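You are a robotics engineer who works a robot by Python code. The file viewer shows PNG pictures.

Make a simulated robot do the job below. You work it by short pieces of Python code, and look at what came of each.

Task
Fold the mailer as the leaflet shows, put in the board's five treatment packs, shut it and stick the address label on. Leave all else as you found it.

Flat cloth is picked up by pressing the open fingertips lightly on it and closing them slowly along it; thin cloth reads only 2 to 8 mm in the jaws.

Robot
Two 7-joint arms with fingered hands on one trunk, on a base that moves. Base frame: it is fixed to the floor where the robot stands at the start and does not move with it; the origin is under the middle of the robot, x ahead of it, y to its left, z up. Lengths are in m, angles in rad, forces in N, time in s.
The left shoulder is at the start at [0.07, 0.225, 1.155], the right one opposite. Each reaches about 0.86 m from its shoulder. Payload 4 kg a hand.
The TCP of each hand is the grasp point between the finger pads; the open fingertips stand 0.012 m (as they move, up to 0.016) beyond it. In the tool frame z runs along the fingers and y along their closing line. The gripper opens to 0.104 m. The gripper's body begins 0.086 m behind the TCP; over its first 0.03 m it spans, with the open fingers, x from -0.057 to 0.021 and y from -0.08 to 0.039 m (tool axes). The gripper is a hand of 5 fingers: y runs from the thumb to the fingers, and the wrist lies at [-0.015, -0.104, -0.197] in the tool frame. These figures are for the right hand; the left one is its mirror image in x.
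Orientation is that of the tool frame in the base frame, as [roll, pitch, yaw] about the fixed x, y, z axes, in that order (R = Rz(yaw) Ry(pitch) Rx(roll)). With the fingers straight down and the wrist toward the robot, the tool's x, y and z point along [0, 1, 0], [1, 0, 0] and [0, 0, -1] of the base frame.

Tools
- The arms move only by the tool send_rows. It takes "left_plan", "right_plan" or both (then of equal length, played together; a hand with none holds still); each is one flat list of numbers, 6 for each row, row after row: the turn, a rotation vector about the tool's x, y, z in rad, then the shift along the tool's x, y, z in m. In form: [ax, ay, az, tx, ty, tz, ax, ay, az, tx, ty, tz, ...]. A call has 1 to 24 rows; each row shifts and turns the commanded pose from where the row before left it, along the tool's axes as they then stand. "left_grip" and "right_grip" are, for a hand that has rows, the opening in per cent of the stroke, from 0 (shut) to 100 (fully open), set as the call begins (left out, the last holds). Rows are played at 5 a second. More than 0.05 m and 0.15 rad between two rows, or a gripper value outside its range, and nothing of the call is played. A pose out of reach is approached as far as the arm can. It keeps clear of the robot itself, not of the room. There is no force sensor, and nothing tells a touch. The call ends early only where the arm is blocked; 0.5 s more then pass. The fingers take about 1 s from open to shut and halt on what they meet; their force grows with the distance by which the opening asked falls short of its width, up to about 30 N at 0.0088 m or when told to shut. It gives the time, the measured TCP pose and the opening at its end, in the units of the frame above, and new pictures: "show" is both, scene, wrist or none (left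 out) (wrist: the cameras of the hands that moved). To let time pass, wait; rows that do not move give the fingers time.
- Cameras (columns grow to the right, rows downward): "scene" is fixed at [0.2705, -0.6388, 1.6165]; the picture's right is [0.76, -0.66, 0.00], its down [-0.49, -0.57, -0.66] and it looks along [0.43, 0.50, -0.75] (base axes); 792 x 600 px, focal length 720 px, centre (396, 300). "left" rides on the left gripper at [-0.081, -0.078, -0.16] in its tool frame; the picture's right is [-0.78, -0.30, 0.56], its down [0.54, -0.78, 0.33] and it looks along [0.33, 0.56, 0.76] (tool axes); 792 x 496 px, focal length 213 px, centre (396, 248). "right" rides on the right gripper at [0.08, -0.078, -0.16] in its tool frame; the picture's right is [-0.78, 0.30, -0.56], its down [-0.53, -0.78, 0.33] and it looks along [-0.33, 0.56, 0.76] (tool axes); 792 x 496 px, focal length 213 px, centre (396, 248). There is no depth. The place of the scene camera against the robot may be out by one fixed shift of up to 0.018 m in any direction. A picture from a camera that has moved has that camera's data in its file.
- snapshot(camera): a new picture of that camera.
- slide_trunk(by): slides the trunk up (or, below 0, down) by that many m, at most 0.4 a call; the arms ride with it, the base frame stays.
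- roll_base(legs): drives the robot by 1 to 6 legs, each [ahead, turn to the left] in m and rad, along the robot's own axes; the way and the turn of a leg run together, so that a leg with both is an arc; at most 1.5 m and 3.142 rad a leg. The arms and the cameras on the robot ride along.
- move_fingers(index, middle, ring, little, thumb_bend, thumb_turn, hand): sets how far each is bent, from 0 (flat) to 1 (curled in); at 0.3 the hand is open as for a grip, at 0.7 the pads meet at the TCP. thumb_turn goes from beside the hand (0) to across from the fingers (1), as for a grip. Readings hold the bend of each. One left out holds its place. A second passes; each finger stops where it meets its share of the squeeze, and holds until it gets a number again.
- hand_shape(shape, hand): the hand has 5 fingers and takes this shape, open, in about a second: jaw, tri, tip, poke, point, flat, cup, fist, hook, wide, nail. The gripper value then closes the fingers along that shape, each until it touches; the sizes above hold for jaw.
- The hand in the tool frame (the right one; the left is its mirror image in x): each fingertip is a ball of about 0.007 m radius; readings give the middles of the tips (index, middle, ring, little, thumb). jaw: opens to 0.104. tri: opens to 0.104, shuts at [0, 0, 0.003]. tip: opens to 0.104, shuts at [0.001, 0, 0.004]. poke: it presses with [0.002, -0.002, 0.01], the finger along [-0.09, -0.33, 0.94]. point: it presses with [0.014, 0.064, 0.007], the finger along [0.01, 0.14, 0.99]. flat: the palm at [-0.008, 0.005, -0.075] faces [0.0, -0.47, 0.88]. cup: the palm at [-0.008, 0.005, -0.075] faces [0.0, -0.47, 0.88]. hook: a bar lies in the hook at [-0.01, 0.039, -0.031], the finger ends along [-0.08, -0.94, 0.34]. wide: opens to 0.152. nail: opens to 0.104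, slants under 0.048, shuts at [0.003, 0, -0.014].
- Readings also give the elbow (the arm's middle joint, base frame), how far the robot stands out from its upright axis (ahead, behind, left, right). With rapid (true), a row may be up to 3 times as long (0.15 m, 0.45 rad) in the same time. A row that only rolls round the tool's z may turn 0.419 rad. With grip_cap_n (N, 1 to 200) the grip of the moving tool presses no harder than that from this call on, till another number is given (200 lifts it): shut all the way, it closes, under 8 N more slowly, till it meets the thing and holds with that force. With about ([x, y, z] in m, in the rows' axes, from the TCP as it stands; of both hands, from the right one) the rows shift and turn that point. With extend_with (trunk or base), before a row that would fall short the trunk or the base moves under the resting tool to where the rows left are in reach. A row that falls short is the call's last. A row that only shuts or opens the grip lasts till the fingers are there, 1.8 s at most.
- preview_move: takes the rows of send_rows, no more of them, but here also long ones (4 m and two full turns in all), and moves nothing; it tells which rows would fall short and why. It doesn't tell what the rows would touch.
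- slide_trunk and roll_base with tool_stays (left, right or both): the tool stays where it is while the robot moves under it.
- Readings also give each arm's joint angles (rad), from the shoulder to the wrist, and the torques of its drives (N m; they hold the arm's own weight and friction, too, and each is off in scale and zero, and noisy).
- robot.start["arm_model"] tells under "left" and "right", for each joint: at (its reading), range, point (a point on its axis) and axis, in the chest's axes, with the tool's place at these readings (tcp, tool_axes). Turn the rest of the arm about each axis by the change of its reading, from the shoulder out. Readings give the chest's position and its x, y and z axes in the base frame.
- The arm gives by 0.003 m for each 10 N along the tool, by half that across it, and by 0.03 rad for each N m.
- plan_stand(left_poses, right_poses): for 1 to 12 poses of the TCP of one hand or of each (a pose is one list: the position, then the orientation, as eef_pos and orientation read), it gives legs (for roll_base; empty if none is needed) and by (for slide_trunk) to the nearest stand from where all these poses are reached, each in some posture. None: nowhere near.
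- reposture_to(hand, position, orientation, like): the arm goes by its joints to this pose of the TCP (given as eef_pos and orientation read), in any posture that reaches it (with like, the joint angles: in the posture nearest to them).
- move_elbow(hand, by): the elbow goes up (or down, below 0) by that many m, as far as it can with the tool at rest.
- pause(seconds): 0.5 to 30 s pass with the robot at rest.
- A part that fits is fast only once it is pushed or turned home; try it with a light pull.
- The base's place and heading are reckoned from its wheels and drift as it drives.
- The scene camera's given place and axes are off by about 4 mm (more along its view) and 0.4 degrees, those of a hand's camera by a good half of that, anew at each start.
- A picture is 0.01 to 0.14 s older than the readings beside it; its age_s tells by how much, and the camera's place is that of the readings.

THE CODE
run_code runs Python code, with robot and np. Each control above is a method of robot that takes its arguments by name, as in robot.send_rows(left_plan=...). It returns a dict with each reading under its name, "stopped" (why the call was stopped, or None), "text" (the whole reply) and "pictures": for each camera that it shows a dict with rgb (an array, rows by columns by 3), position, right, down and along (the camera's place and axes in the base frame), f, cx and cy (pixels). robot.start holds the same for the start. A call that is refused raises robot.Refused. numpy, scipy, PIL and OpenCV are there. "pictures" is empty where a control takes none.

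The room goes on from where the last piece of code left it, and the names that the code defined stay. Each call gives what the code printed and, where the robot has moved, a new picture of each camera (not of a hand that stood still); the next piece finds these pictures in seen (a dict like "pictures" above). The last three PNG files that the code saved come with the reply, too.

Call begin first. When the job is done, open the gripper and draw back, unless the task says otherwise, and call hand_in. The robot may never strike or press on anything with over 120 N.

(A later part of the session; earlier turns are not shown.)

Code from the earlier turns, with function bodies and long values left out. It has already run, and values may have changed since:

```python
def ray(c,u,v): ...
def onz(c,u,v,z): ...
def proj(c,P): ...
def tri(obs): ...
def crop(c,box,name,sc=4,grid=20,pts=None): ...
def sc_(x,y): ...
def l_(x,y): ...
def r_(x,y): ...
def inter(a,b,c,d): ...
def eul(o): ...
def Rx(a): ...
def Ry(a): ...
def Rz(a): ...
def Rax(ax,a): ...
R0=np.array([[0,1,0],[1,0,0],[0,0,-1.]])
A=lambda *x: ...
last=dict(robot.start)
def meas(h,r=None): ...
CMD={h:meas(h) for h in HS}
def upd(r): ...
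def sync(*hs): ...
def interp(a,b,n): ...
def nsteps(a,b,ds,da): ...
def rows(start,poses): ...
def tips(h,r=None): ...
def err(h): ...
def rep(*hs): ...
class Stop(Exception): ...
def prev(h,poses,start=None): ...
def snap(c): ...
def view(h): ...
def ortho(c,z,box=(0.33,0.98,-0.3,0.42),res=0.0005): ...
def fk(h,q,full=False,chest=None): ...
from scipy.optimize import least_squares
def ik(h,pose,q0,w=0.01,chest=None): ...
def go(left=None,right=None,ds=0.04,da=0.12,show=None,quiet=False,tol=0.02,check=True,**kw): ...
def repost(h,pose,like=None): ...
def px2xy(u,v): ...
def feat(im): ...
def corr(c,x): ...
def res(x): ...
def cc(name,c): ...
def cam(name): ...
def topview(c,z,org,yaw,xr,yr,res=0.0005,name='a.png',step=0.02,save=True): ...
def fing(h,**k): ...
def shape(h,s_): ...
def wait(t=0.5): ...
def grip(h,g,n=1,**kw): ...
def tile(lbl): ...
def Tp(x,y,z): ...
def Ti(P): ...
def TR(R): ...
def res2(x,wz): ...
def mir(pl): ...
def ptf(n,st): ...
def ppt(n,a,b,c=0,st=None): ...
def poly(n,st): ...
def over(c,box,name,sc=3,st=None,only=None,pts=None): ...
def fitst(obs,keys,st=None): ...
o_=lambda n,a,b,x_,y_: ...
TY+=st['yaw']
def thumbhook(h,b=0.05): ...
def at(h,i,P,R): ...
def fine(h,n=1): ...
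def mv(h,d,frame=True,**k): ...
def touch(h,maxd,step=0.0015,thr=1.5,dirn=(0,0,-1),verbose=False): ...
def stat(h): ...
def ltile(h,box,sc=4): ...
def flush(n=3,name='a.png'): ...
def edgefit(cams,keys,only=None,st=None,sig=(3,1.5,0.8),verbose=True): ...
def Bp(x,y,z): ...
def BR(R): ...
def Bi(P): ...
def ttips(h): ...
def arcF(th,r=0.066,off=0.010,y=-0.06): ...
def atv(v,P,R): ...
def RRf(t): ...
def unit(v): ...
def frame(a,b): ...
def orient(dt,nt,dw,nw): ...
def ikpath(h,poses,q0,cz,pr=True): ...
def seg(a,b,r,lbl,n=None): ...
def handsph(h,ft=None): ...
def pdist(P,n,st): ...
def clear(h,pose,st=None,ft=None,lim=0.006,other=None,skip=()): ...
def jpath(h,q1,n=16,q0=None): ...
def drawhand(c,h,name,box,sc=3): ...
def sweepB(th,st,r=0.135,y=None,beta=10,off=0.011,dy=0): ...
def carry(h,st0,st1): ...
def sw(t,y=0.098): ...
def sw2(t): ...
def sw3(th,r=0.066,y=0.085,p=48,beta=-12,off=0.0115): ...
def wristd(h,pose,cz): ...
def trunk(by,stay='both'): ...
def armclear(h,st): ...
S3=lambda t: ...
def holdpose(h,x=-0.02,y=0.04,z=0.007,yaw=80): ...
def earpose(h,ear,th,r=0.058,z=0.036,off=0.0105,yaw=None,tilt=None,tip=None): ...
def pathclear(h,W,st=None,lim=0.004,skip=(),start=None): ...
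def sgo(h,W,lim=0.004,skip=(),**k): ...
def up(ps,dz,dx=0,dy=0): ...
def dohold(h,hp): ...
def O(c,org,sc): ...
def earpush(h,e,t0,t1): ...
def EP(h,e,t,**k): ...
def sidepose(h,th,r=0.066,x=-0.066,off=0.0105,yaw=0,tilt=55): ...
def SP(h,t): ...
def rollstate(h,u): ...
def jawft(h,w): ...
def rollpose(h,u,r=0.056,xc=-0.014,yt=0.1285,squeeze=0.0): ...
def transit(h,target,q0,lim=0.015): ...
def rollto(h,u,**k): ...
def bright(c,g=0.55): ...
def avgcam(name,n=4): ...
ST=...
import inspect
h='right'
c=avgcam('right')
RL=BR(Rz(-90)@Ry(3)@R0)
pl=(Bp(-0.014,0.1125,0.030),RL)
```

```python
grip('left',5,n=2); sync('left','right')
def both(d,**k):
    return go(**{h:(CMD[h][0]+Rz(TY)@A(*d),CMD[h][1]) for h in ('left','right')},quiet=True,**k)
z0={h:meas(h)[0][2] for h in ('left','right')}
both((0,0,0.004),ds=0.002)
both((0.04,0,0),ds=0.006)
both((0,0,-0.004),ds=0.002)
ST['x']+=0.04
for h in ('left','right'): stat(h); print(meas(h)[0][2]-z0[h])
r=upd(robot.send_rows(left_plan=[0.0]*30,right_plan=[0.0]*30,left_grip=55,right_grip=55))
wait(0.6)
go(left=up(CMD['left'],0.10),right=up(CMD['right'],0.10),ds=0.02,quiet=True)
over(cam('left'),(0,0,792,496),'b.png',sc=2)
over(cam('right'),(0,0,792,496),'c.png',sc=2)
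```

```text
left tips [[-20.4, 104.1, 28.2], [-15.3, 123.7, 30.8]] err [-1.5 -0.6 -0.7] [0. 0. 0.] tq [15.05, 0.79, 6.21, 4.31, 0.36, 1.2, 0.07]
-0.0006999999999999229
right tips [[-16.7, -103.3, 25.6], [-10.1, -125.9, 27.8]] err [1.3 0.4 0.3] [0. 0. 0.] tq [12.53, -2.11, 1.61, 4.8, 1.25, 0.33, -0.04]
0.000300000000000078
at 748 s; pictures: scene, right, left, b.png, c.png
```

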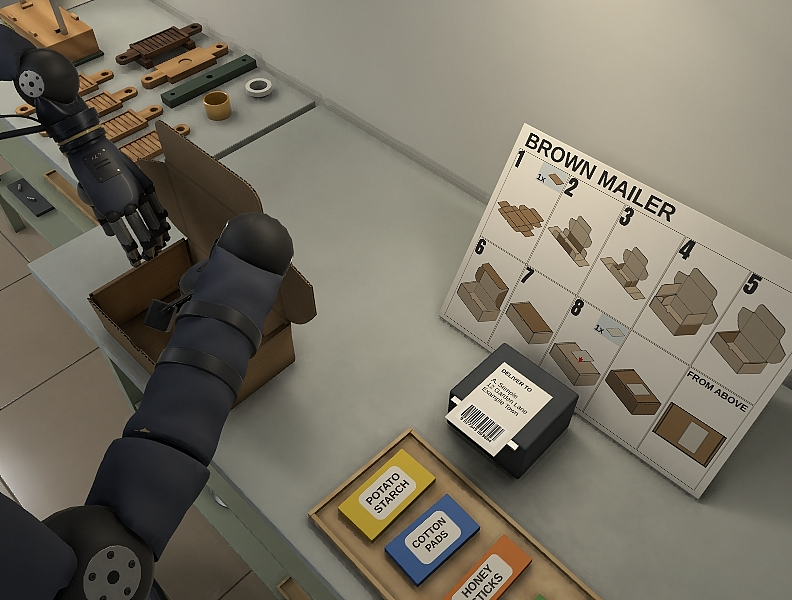

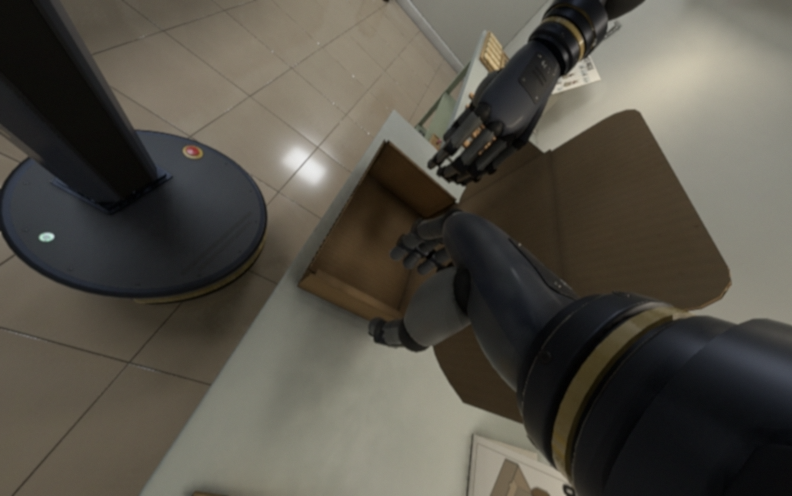

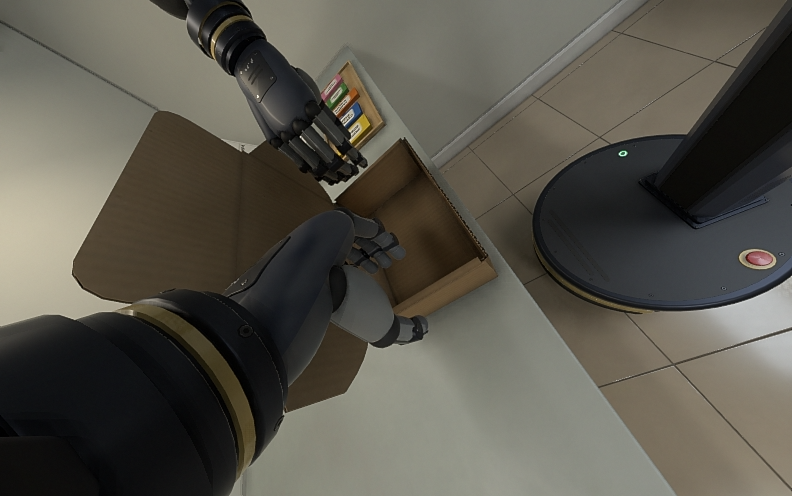

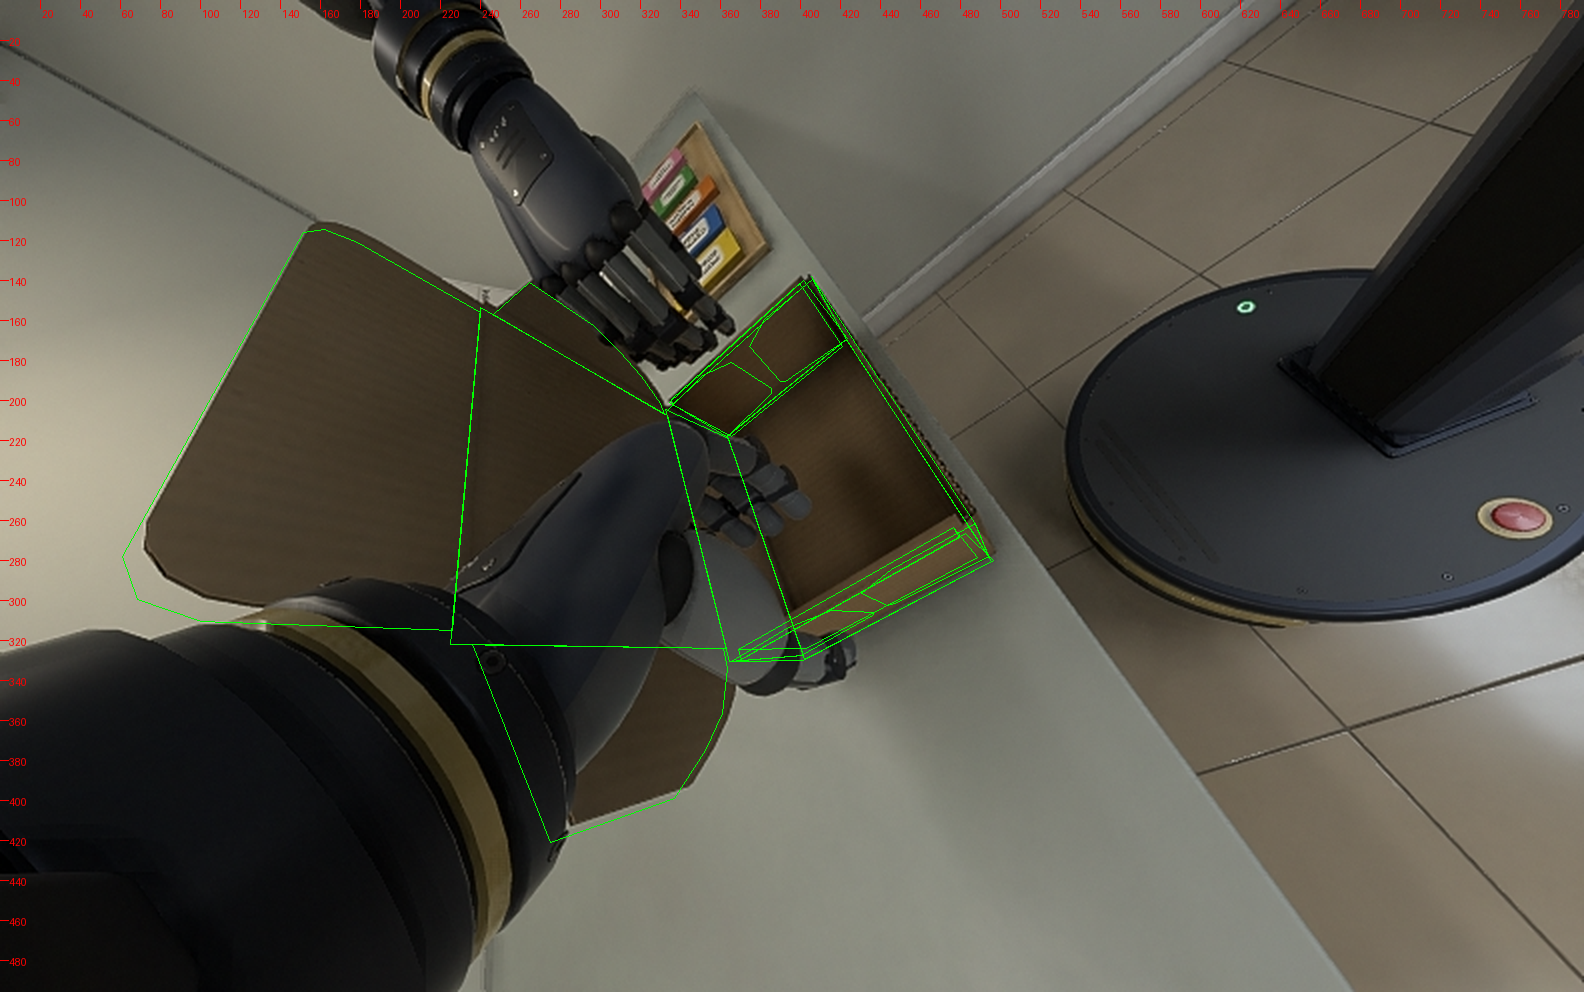

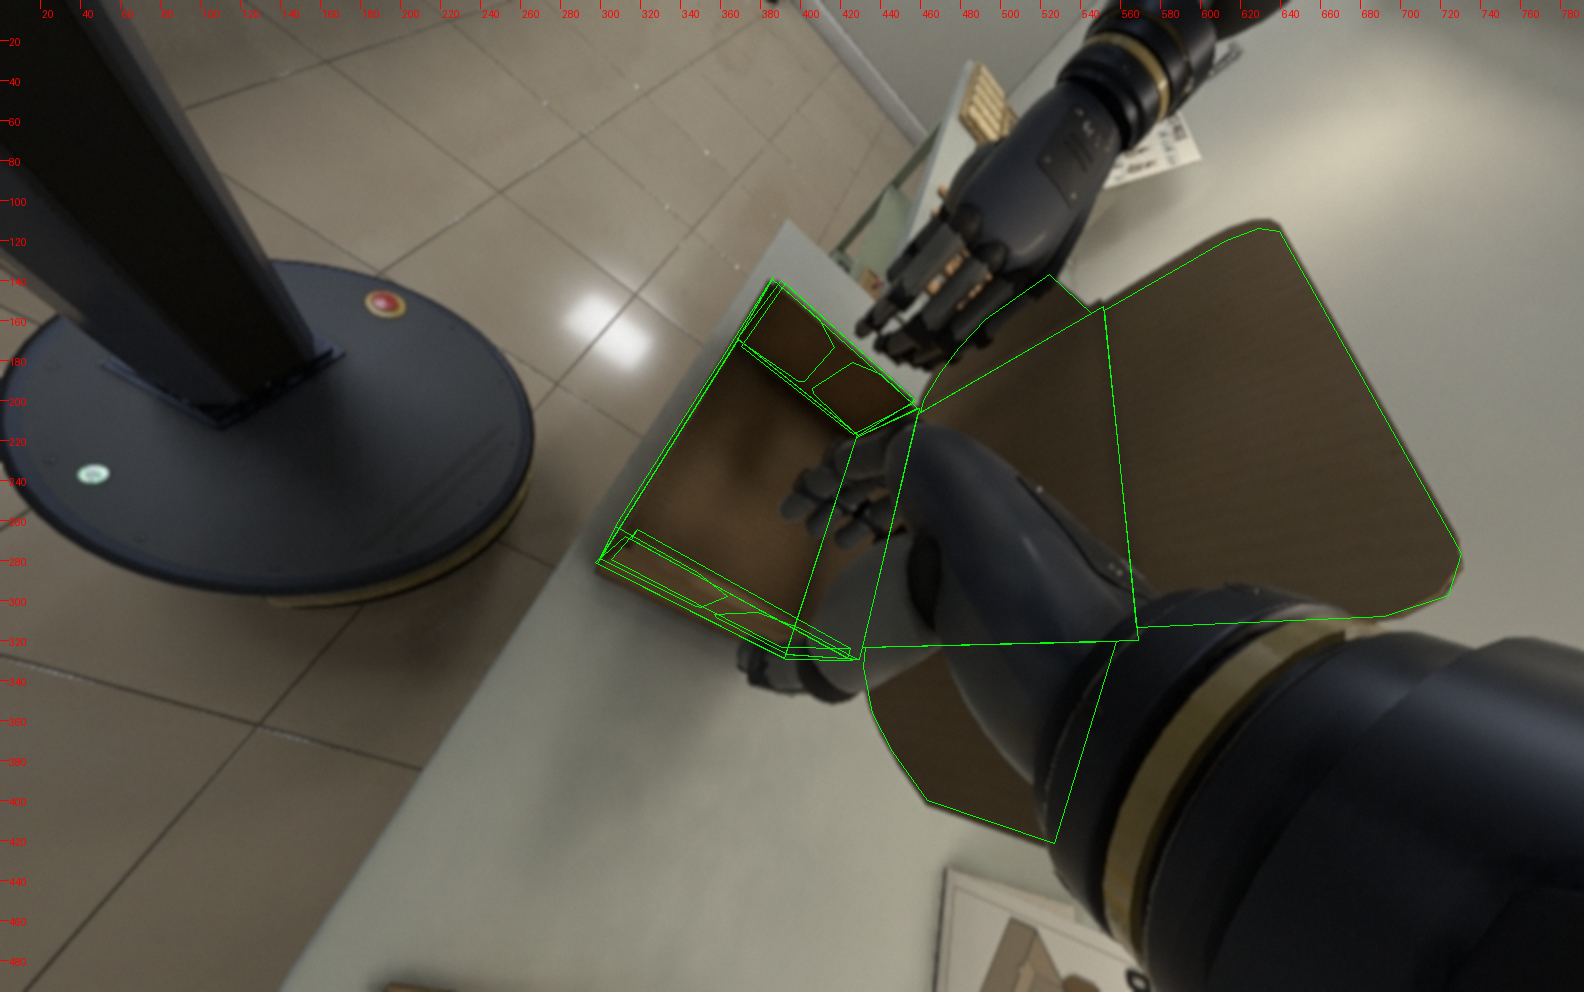

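```python
V1={'l':avgcam('left'),'r':avgcam('right')}
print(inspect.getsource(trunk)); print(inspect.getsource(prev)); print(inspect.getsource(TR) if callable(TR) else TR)
pr=(Tp(-0.08,-0.33,0.20),TR(Rz(45)@R0))
pl=(Tp(-0.12,0.17,0.20),TR(Rz(-45)@R0))
go(left=[up(CMD['left'],0.03,-0.03),pl],right=[up(CMD['right'],0.03,-0.03),pr],quiet=True)
trunk(-0.09)
go(right=(Tp(-0.09,-0.52,0.16),TR(Rz(0)@R0)))
print(last['right_joint angles'])
```

```text
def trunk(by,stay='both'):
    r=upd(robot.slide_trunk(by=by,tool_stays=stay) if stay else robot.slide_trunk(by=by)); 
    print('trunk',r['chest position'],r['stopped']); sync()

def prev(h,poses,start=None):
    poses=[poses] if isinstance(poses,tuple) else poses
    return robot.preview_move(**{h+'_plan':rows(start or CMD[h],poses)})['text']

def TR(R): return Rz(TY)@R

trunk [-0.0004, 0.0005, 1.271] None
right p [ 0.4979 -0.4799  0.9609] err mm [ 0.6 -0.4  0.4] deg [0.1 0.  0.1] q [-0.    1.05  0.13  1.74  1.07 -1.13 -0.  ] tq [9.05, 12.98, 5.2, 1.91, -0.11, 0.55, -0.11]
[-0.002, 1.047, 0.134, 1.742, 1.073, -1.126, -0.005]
at 755 s; pictures: scene, right, left
```

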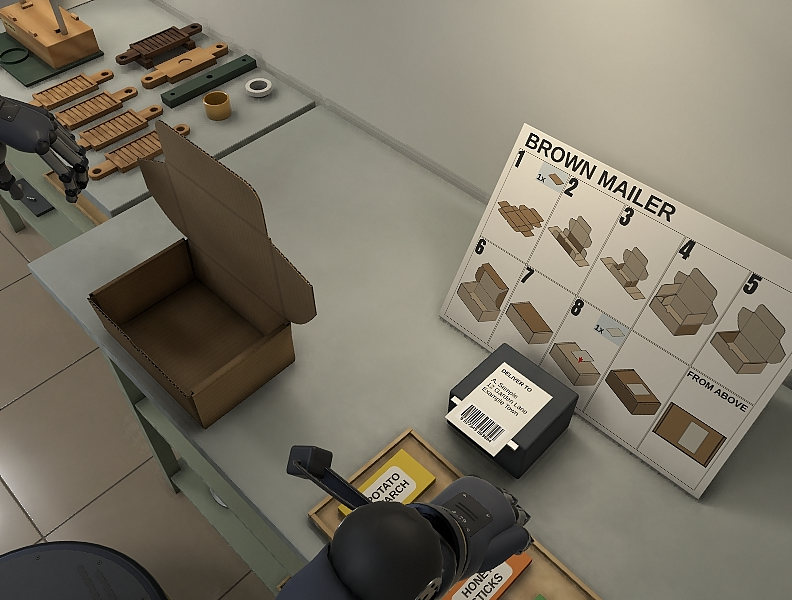

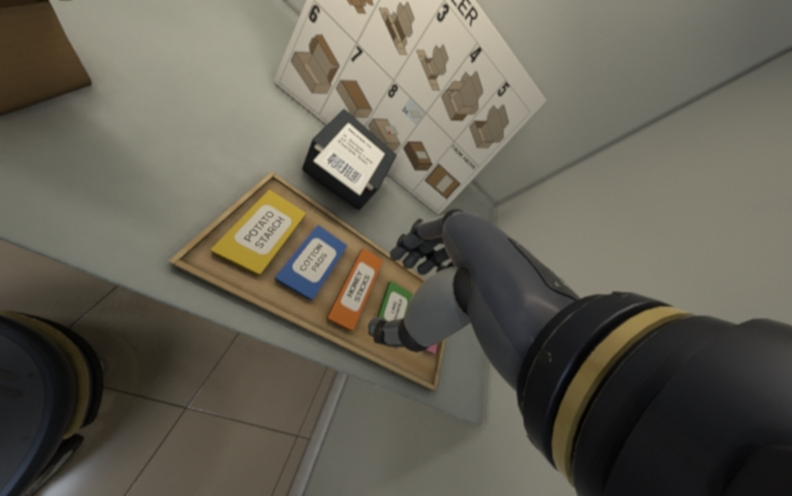

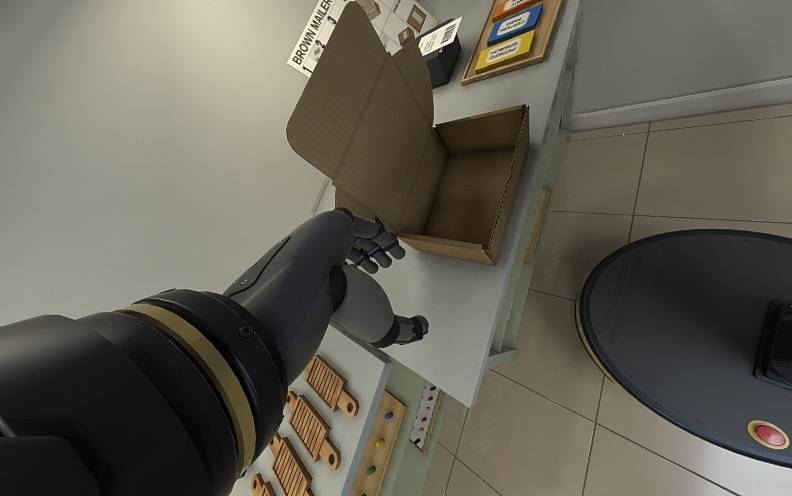

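```python
PV=[avgcam('right')]; SCB=avgcam('scene'); V2={'l':avgcam('left'),'s':SCB}
go(right=(Tp(-0.10,-0.68,0.12),TR(Rz(0)@R0))); wait(0.5); PV.append(avgcam('right'))
go(right=(Tp(-0.02,-0.62,0.10),TR(Rz(10)@R0))); wait(0.5); PV.append(avgcam('right'))
crop(PV[1],(60,100,460,400),'a.png',sc=4)
crop(PV[2],(60,130,460,430),'b.png',sc=4)
crop(PV[0],(160,100,460,400),'c.png',sc=4)
```

```text
right p [ 0.5011 -0.6391  0.9185] err mm [ 0.1  0.7 -2. ] deg [0.3 0.2 0.4] q [ 0.25  1.04  0.08  1.08  1.32 -1.08 -0.64] tq [8.99, 15.95, 4.41, 2.51, 0.28, 0.48, -0.06]
right p [ 0.5761 -0.5723  0.9003] err mm [ 0.5  0.9 -0.2] deg [-0.2  0.  -0.2] q [ 0.56  0.88 -0.13  0.94  1.22 -1.11 -0.75] tq [12.52, 11.97, 3.56, 3.68, 0.5, 0.42, -0.06]
at 758 s; pictures: scene, right, a.png, b.png, c.png
```

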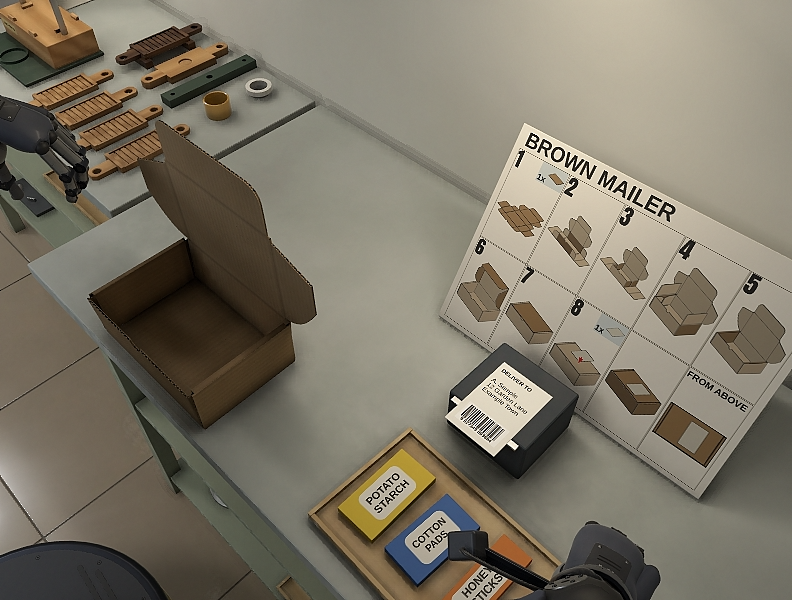

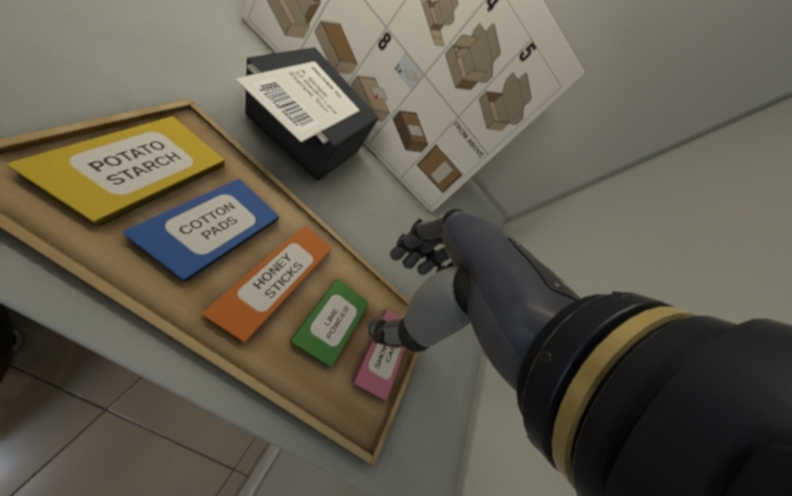

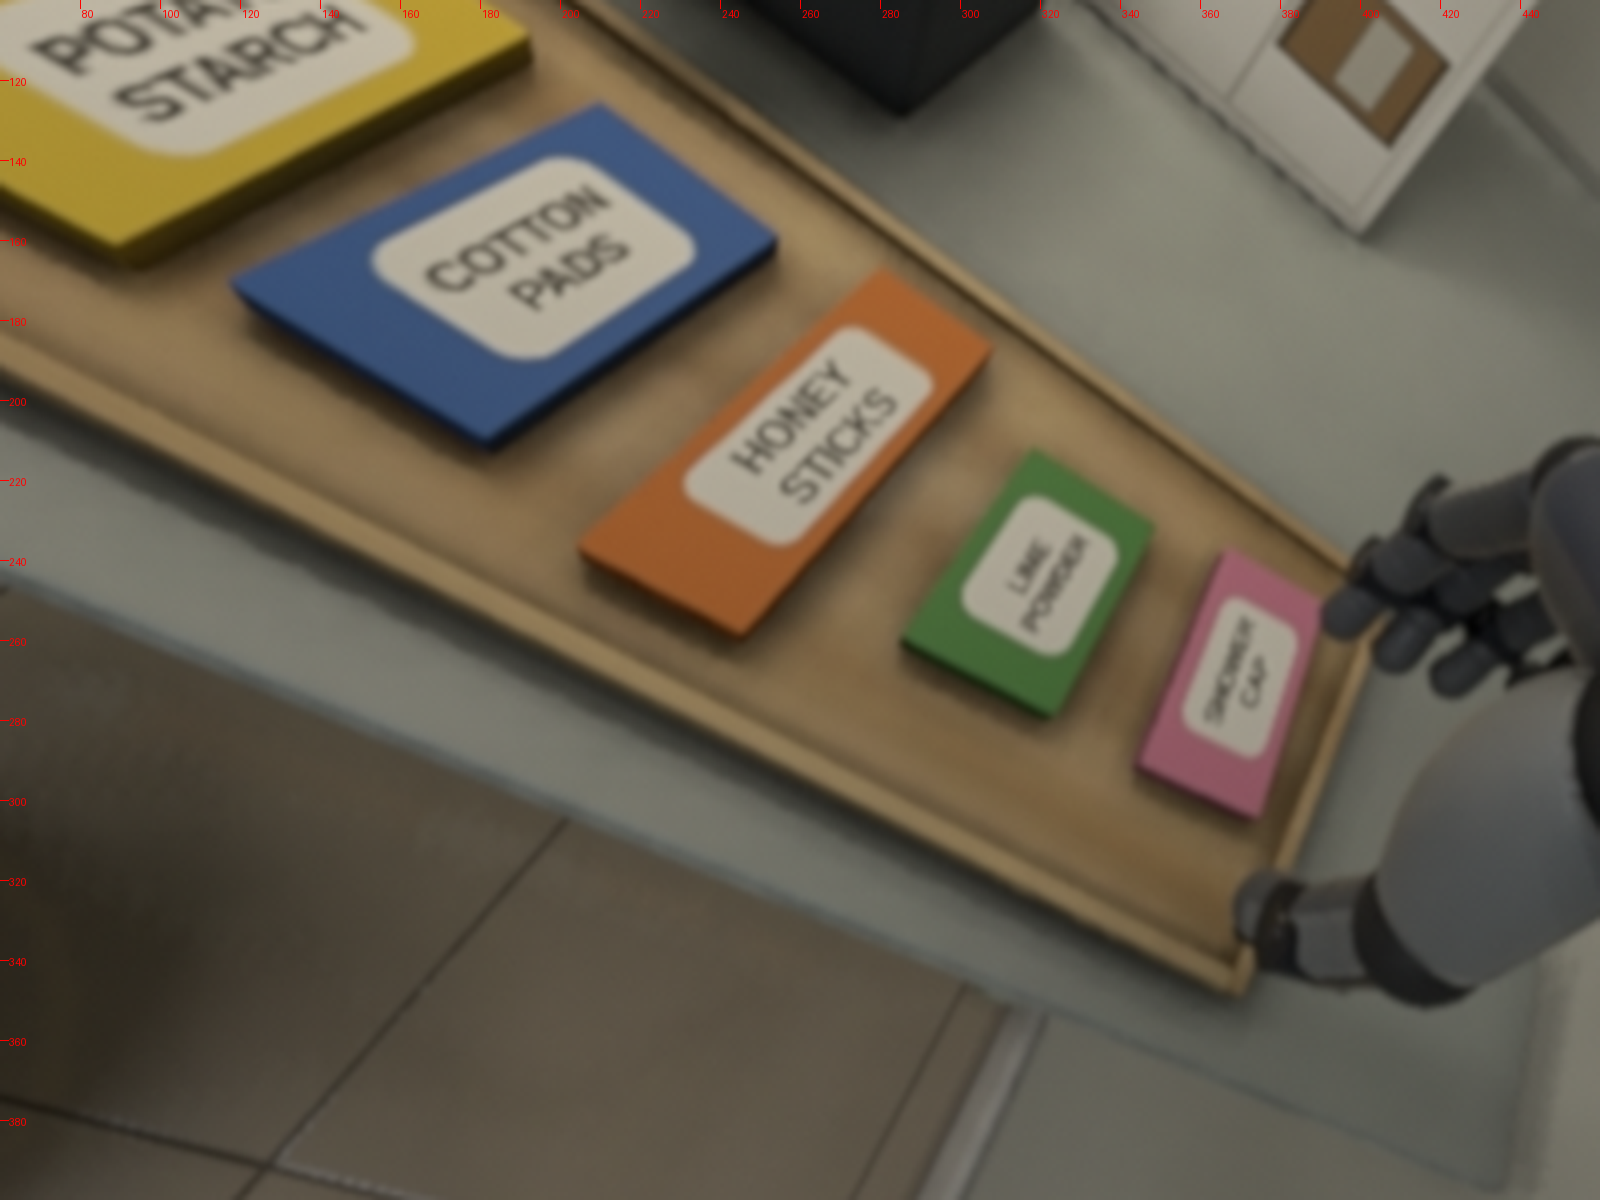

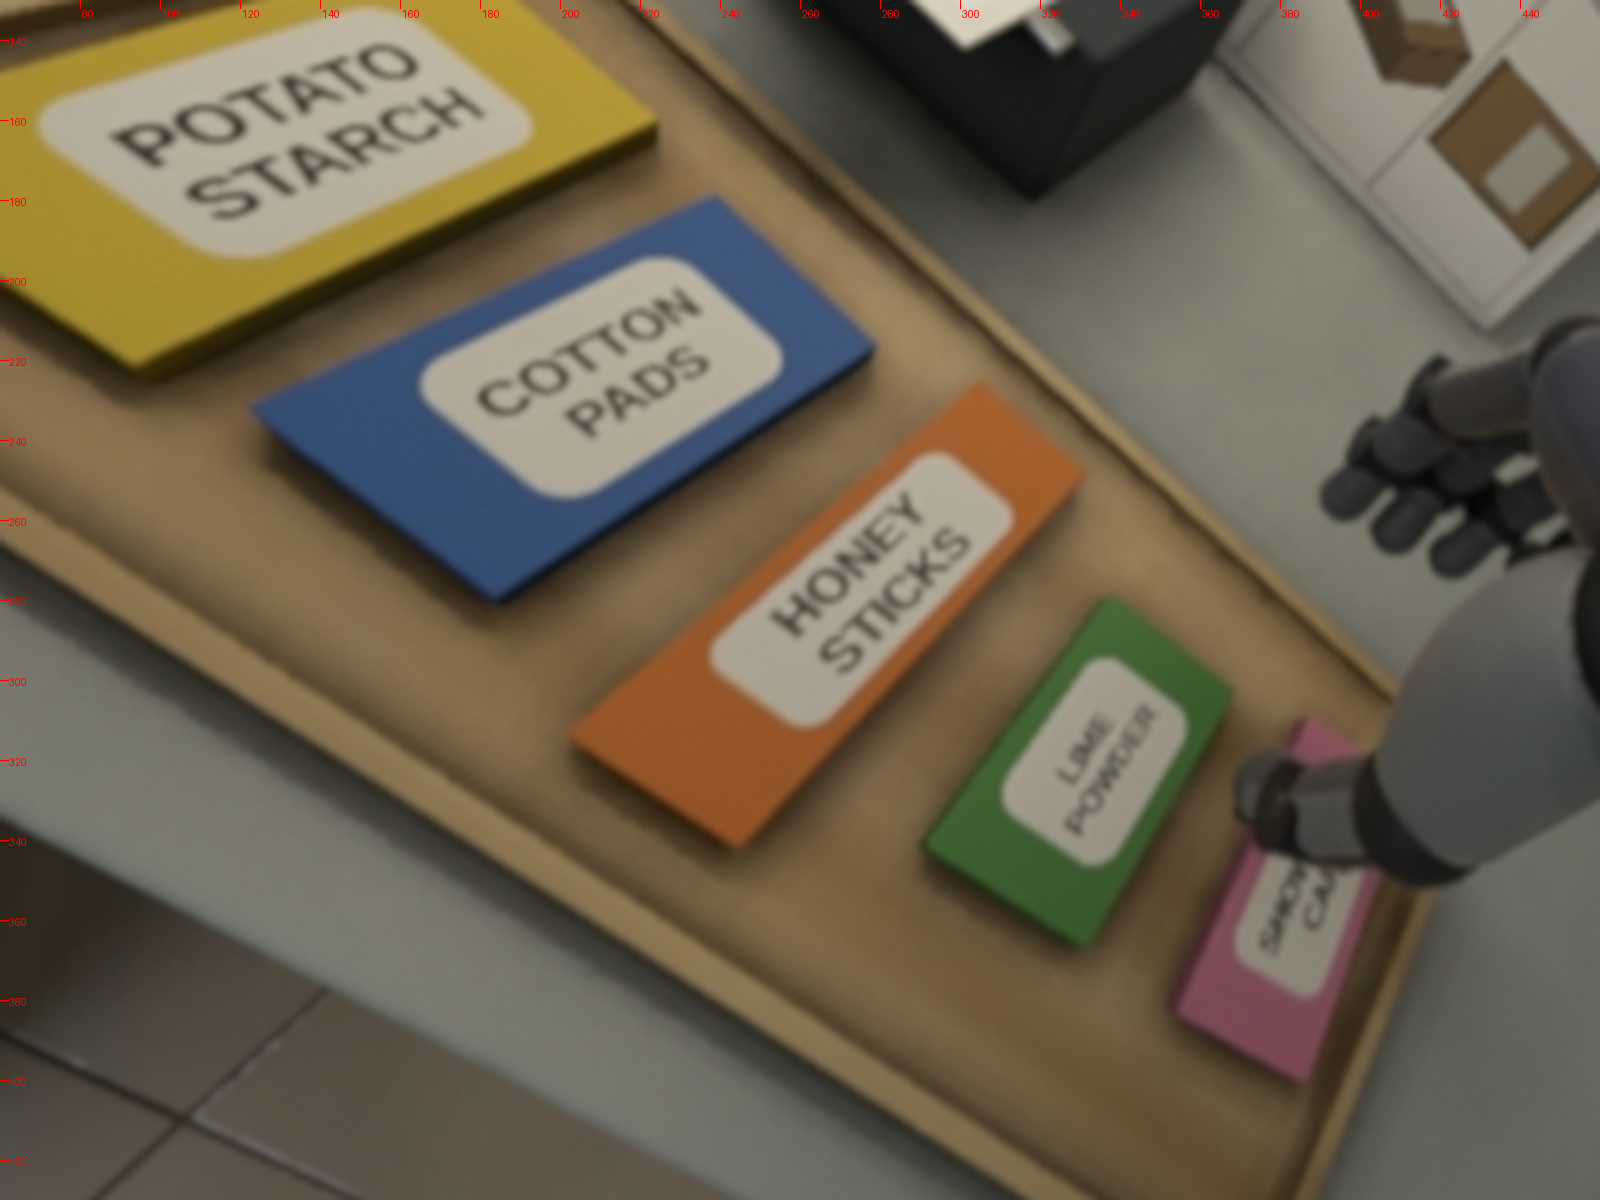

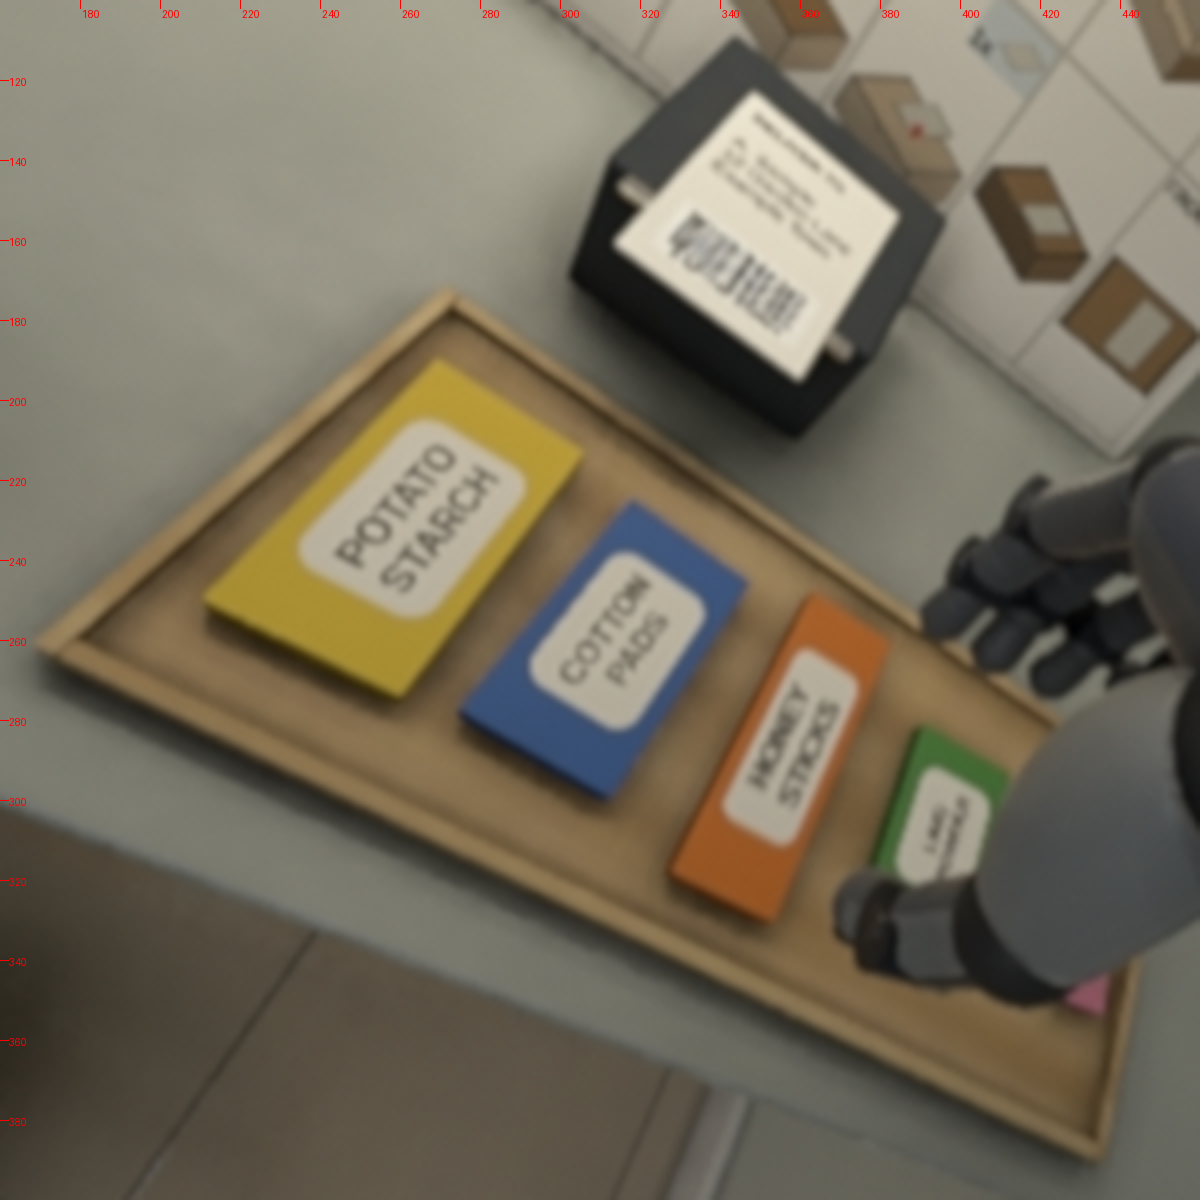

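```python
def ob(c,org,sc,d): return [(c,k,org[0]+x/sc,org[1]+y/sc) for k,(x,y) in d.items()]
a0=lambda d:ob(PV[0],(160,100),4,d); a1=lambda d:ob(PV[1],(60,100),4,d); a2=lambda d:ob(PV[2],(60,130),4,d); a_s=lambda d:ob(SCB,(0,0),1,d)
OBS={'yellow':a1(dict(NR=(118,247),FR=(532,42)))+a2(dict(NR=(136,370),FR=(659,120)))+a0(dict(NL=(202,599),NR=(401,698),FR=(585,453),FL=(437,355))),
'blue':a1(dict(NL=(229,286),NR=(487,441),FR=(780,240),FL=(601,100)))+a2(dict(NL=(248,408),NR=(496,601),FR=(877,344),FL=(716,192)))+a0(dict(NL=(460,712),NR=(608,800),FR=(750,583),FL=(632,498))),
'orange':a1(dict(NL=(577,546),NR=(741,637),FR=(995,349),FL=(882,266)))+a2(dict(NL=(566,738),NR=(738,851),FR=(1087,472),FL=(982,378)))+a0(dict(NL=(669,872),NR=(773,923),FR=(892,642),FL=(812,591))),
'green':a1(dict(NL=(900,639),NR=(1052,717),FR=(1157,524),FL=(1032,446)))+a2(dict(NL=(921,844),NR=(1087,950),FR=(1236,689),FL=(1108,592)))+a0(dict(FL=(919,724))),
'pink':a1(dict(NL=(1135,762),NR=(1259,819),FL=(1225,546)))+a2(dict(NL=(1172,1012),NR=(1306,1085),FL=(1307,711)))}
SG=dict(NL=(-1,1),NR=(-1,-1),FR=(1,-1),FL=(1,1))
def rectp(z,k): 
    v=Rz(z[2])@A(SG[k][0]*z[3]/2,SG[k][1]*z[4]/2,0); return Tp(z[0]+v[0],z[1]+v[1],z[5])
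def fitrect(obs,z0):
    f=lambda z:np.concatenate([proj(c,rectp(z,k))-[u,v] for c,k,u,v in obs])
    so=least_squares(f,z0,x_scale=[.001,.001,1,.001,.001,.001]); return so.x,np.abs(so.fun).max()
PK={}
for i,n in enumerate(OBS):
    PK[n],e=fitrect(OBS[n],[-0.04,-0.38-0.08*i,0,0.1,0.05,0.02]); print(n,PK[n].round(4),round(e,2))
crop(SCB,(300,330,600,600),'a.png',sc=4,pts=[rectp(PK[n],k) for n in PK for k in SG])
crop(SCB,(70,100,330,440),'b.png',sc=4)
crop(V2['l'],(270,0,600,290),'c.png',sc=4)
```

```text
yellow [-0.0423 -0.3862 -0.0229  0.1092  0.0584  0.0149] 2.48
blue [-0.0451 -0.4622 -3.7054  0.0993  0.0552  0.0152] 1.47
orange [-0.0478 -0.5377 -0.8589  0.1245  0.0412  0.0159] 1.21
green [-0.0508 -0.6126  1.3754  0.0792  0.0497  0.0162] 0.9
pink [-0.0448 -0.6877  3.8035  0.0887  0.0469  0.0178] 0.4
at 758 s; pictures: a.png, b.png, c.png
```

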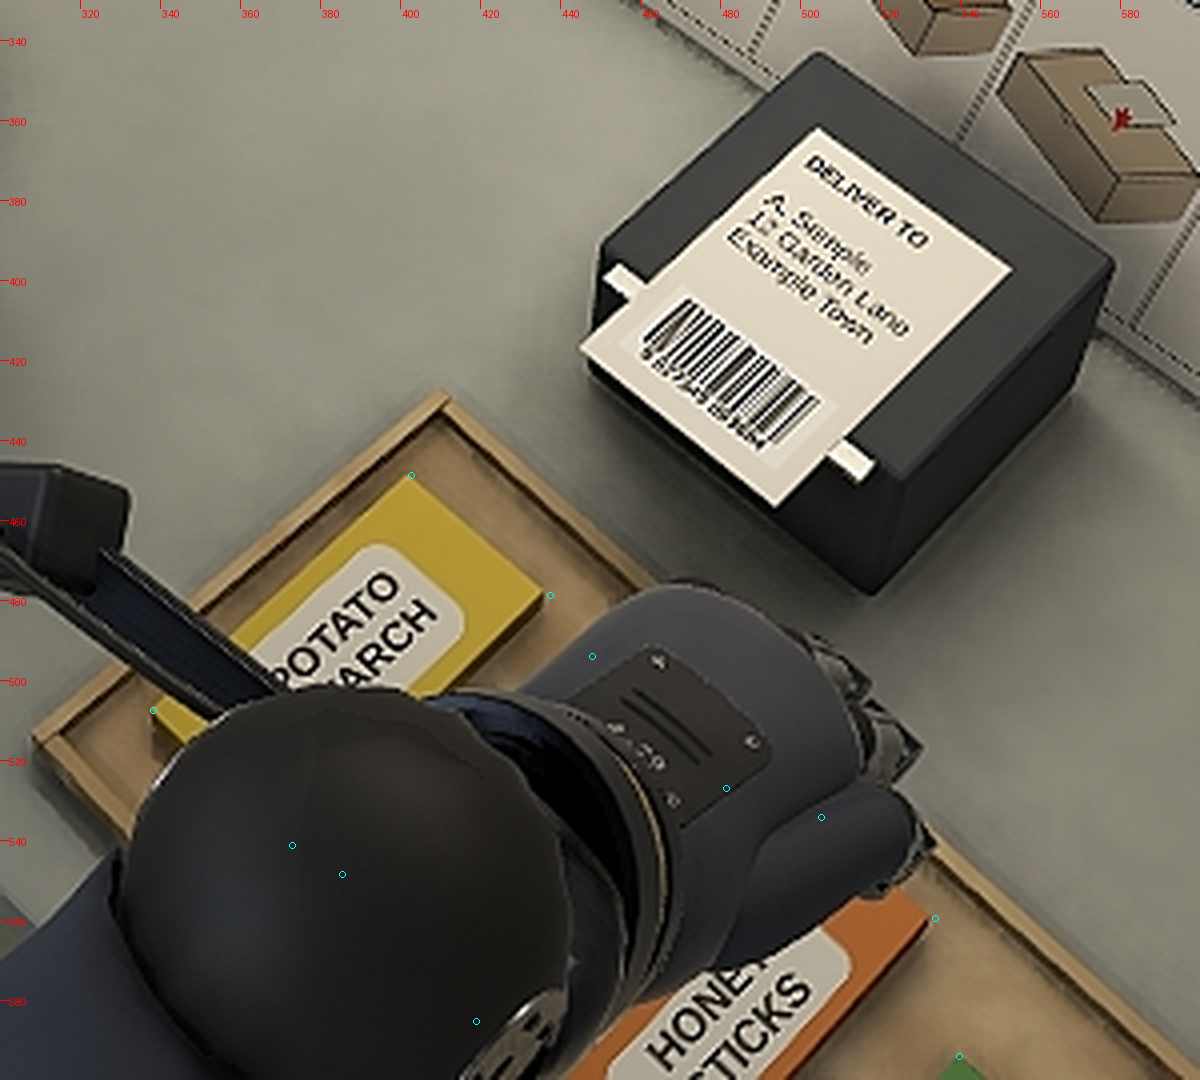

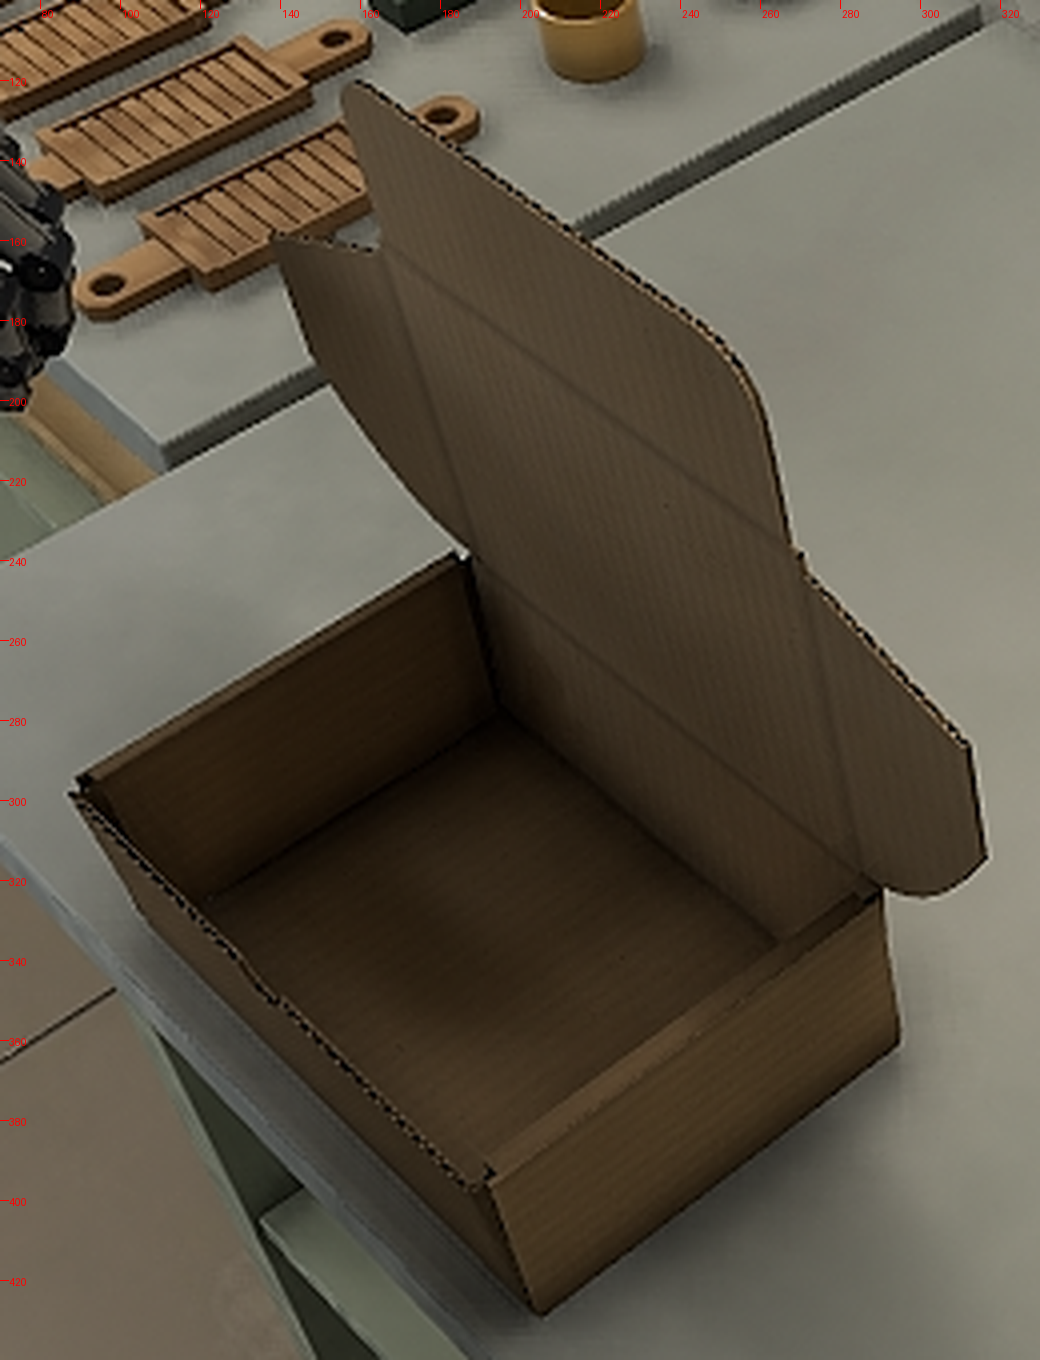

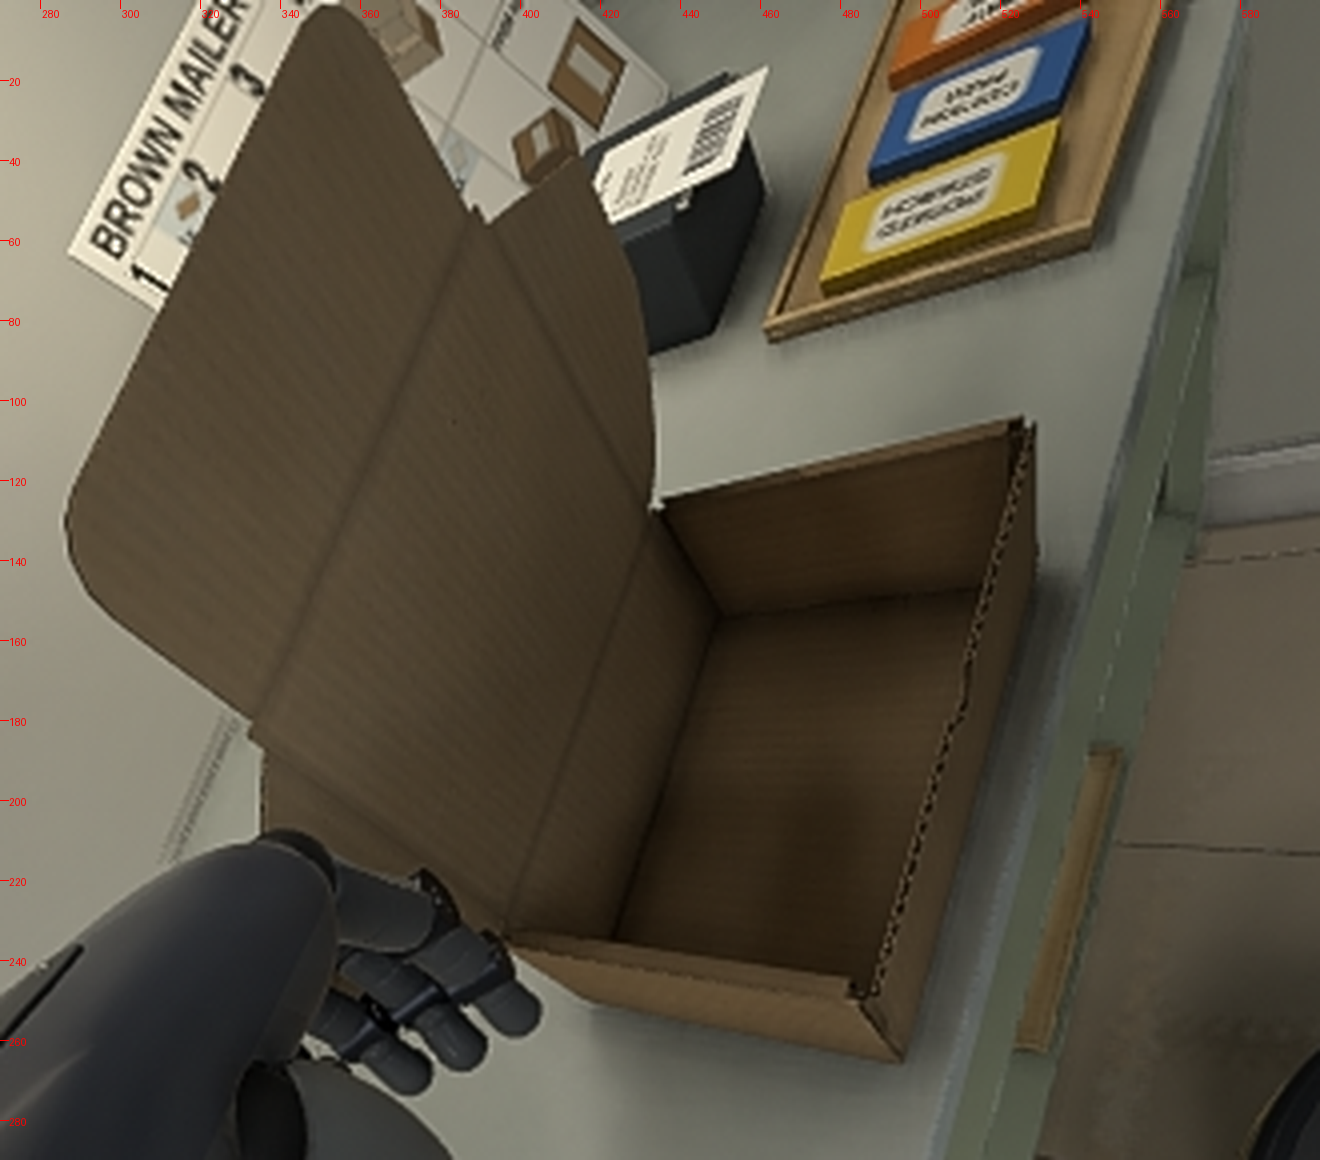

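```python
os_=O(SCB,(70,100),4); ol=O(V2['l'],(270,0),4)
obs=[os_('F',-154.5,115,70,794),os_('F',-154.5,-115,478,1192),os_('SR',77.5,-196,882,897),os_('lid',304,-107,802,553),os_('dR',274,-176,969,743),os_('dR',220,-176,986,858),os_('dL',274,176,271,236),
ol('F',-154.5,115,872,997),ol('F',-154.5,-115,1033,424),ol('lid',304,107,249,736),ol('lid',304,-107,477,206),ol('dR',274,-176,578,156),os_('SR',-77.5,-119,542,1310),os_('SR',77.5,-119,900,1040),ol('SL',-77.5,119,903,1058)]
ST.update(fitst(obs,['x','y','yaw','F','B','lid','dL','dR']))
over(SCB,(70,100,330,440),'b.png',sc=4); over(V2['l'],(270,0,600,290),'c.png',sc=4)
for n,z in PK.items():
    print(n,[(yw,round(wristd('right',(Tp(z[0],z[1],0.016),TR(Rz(z[2]+yw)@R0)),1.14),3)) for yw in (90,0,-90)])
```

```text
{'x': -0.064, 'y': -0.0289, 'yaw': 0.7, 'F': 85.4, 'B': 79.0, 'lid': 15.9, 'dL': 7.8, 'dR': 3.1} res [-0.3 -0.6 -1.7 -1.6 -0.9 -0.4  0.1  0.4 -0.7  0.9  1.5 -0.2 -0.6 -0.7  0.4 -1.6 -0.7 -1.5  0.2 -0.3 -1.   0.5 -0.3 -1.6 -0.4  0.8  0.5 -1.3 -0.3  0.2]
yellow [(90, np.float64(0.549)), (0, np.float64(0.408)), (-90, np.float64(0.458))]
blue [(90, np.float64(0.582)), (0, np.float64(0.438)), (-90, np.float64(0.476))]
orange [(90, np.float64(0.63)), (0, np.float64(0.486)), (-90, np.float64(0.495))]
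green [(90, np.float64(0.682)), (0, np.float64(0.54)), (-90, np.float64(0.525))]
pink [(90, np.float64(0.743)), (0, np.float64(0.605)), (-90, np.float64(0.57))]
at 758 s; pictures: b.png, c.png
```

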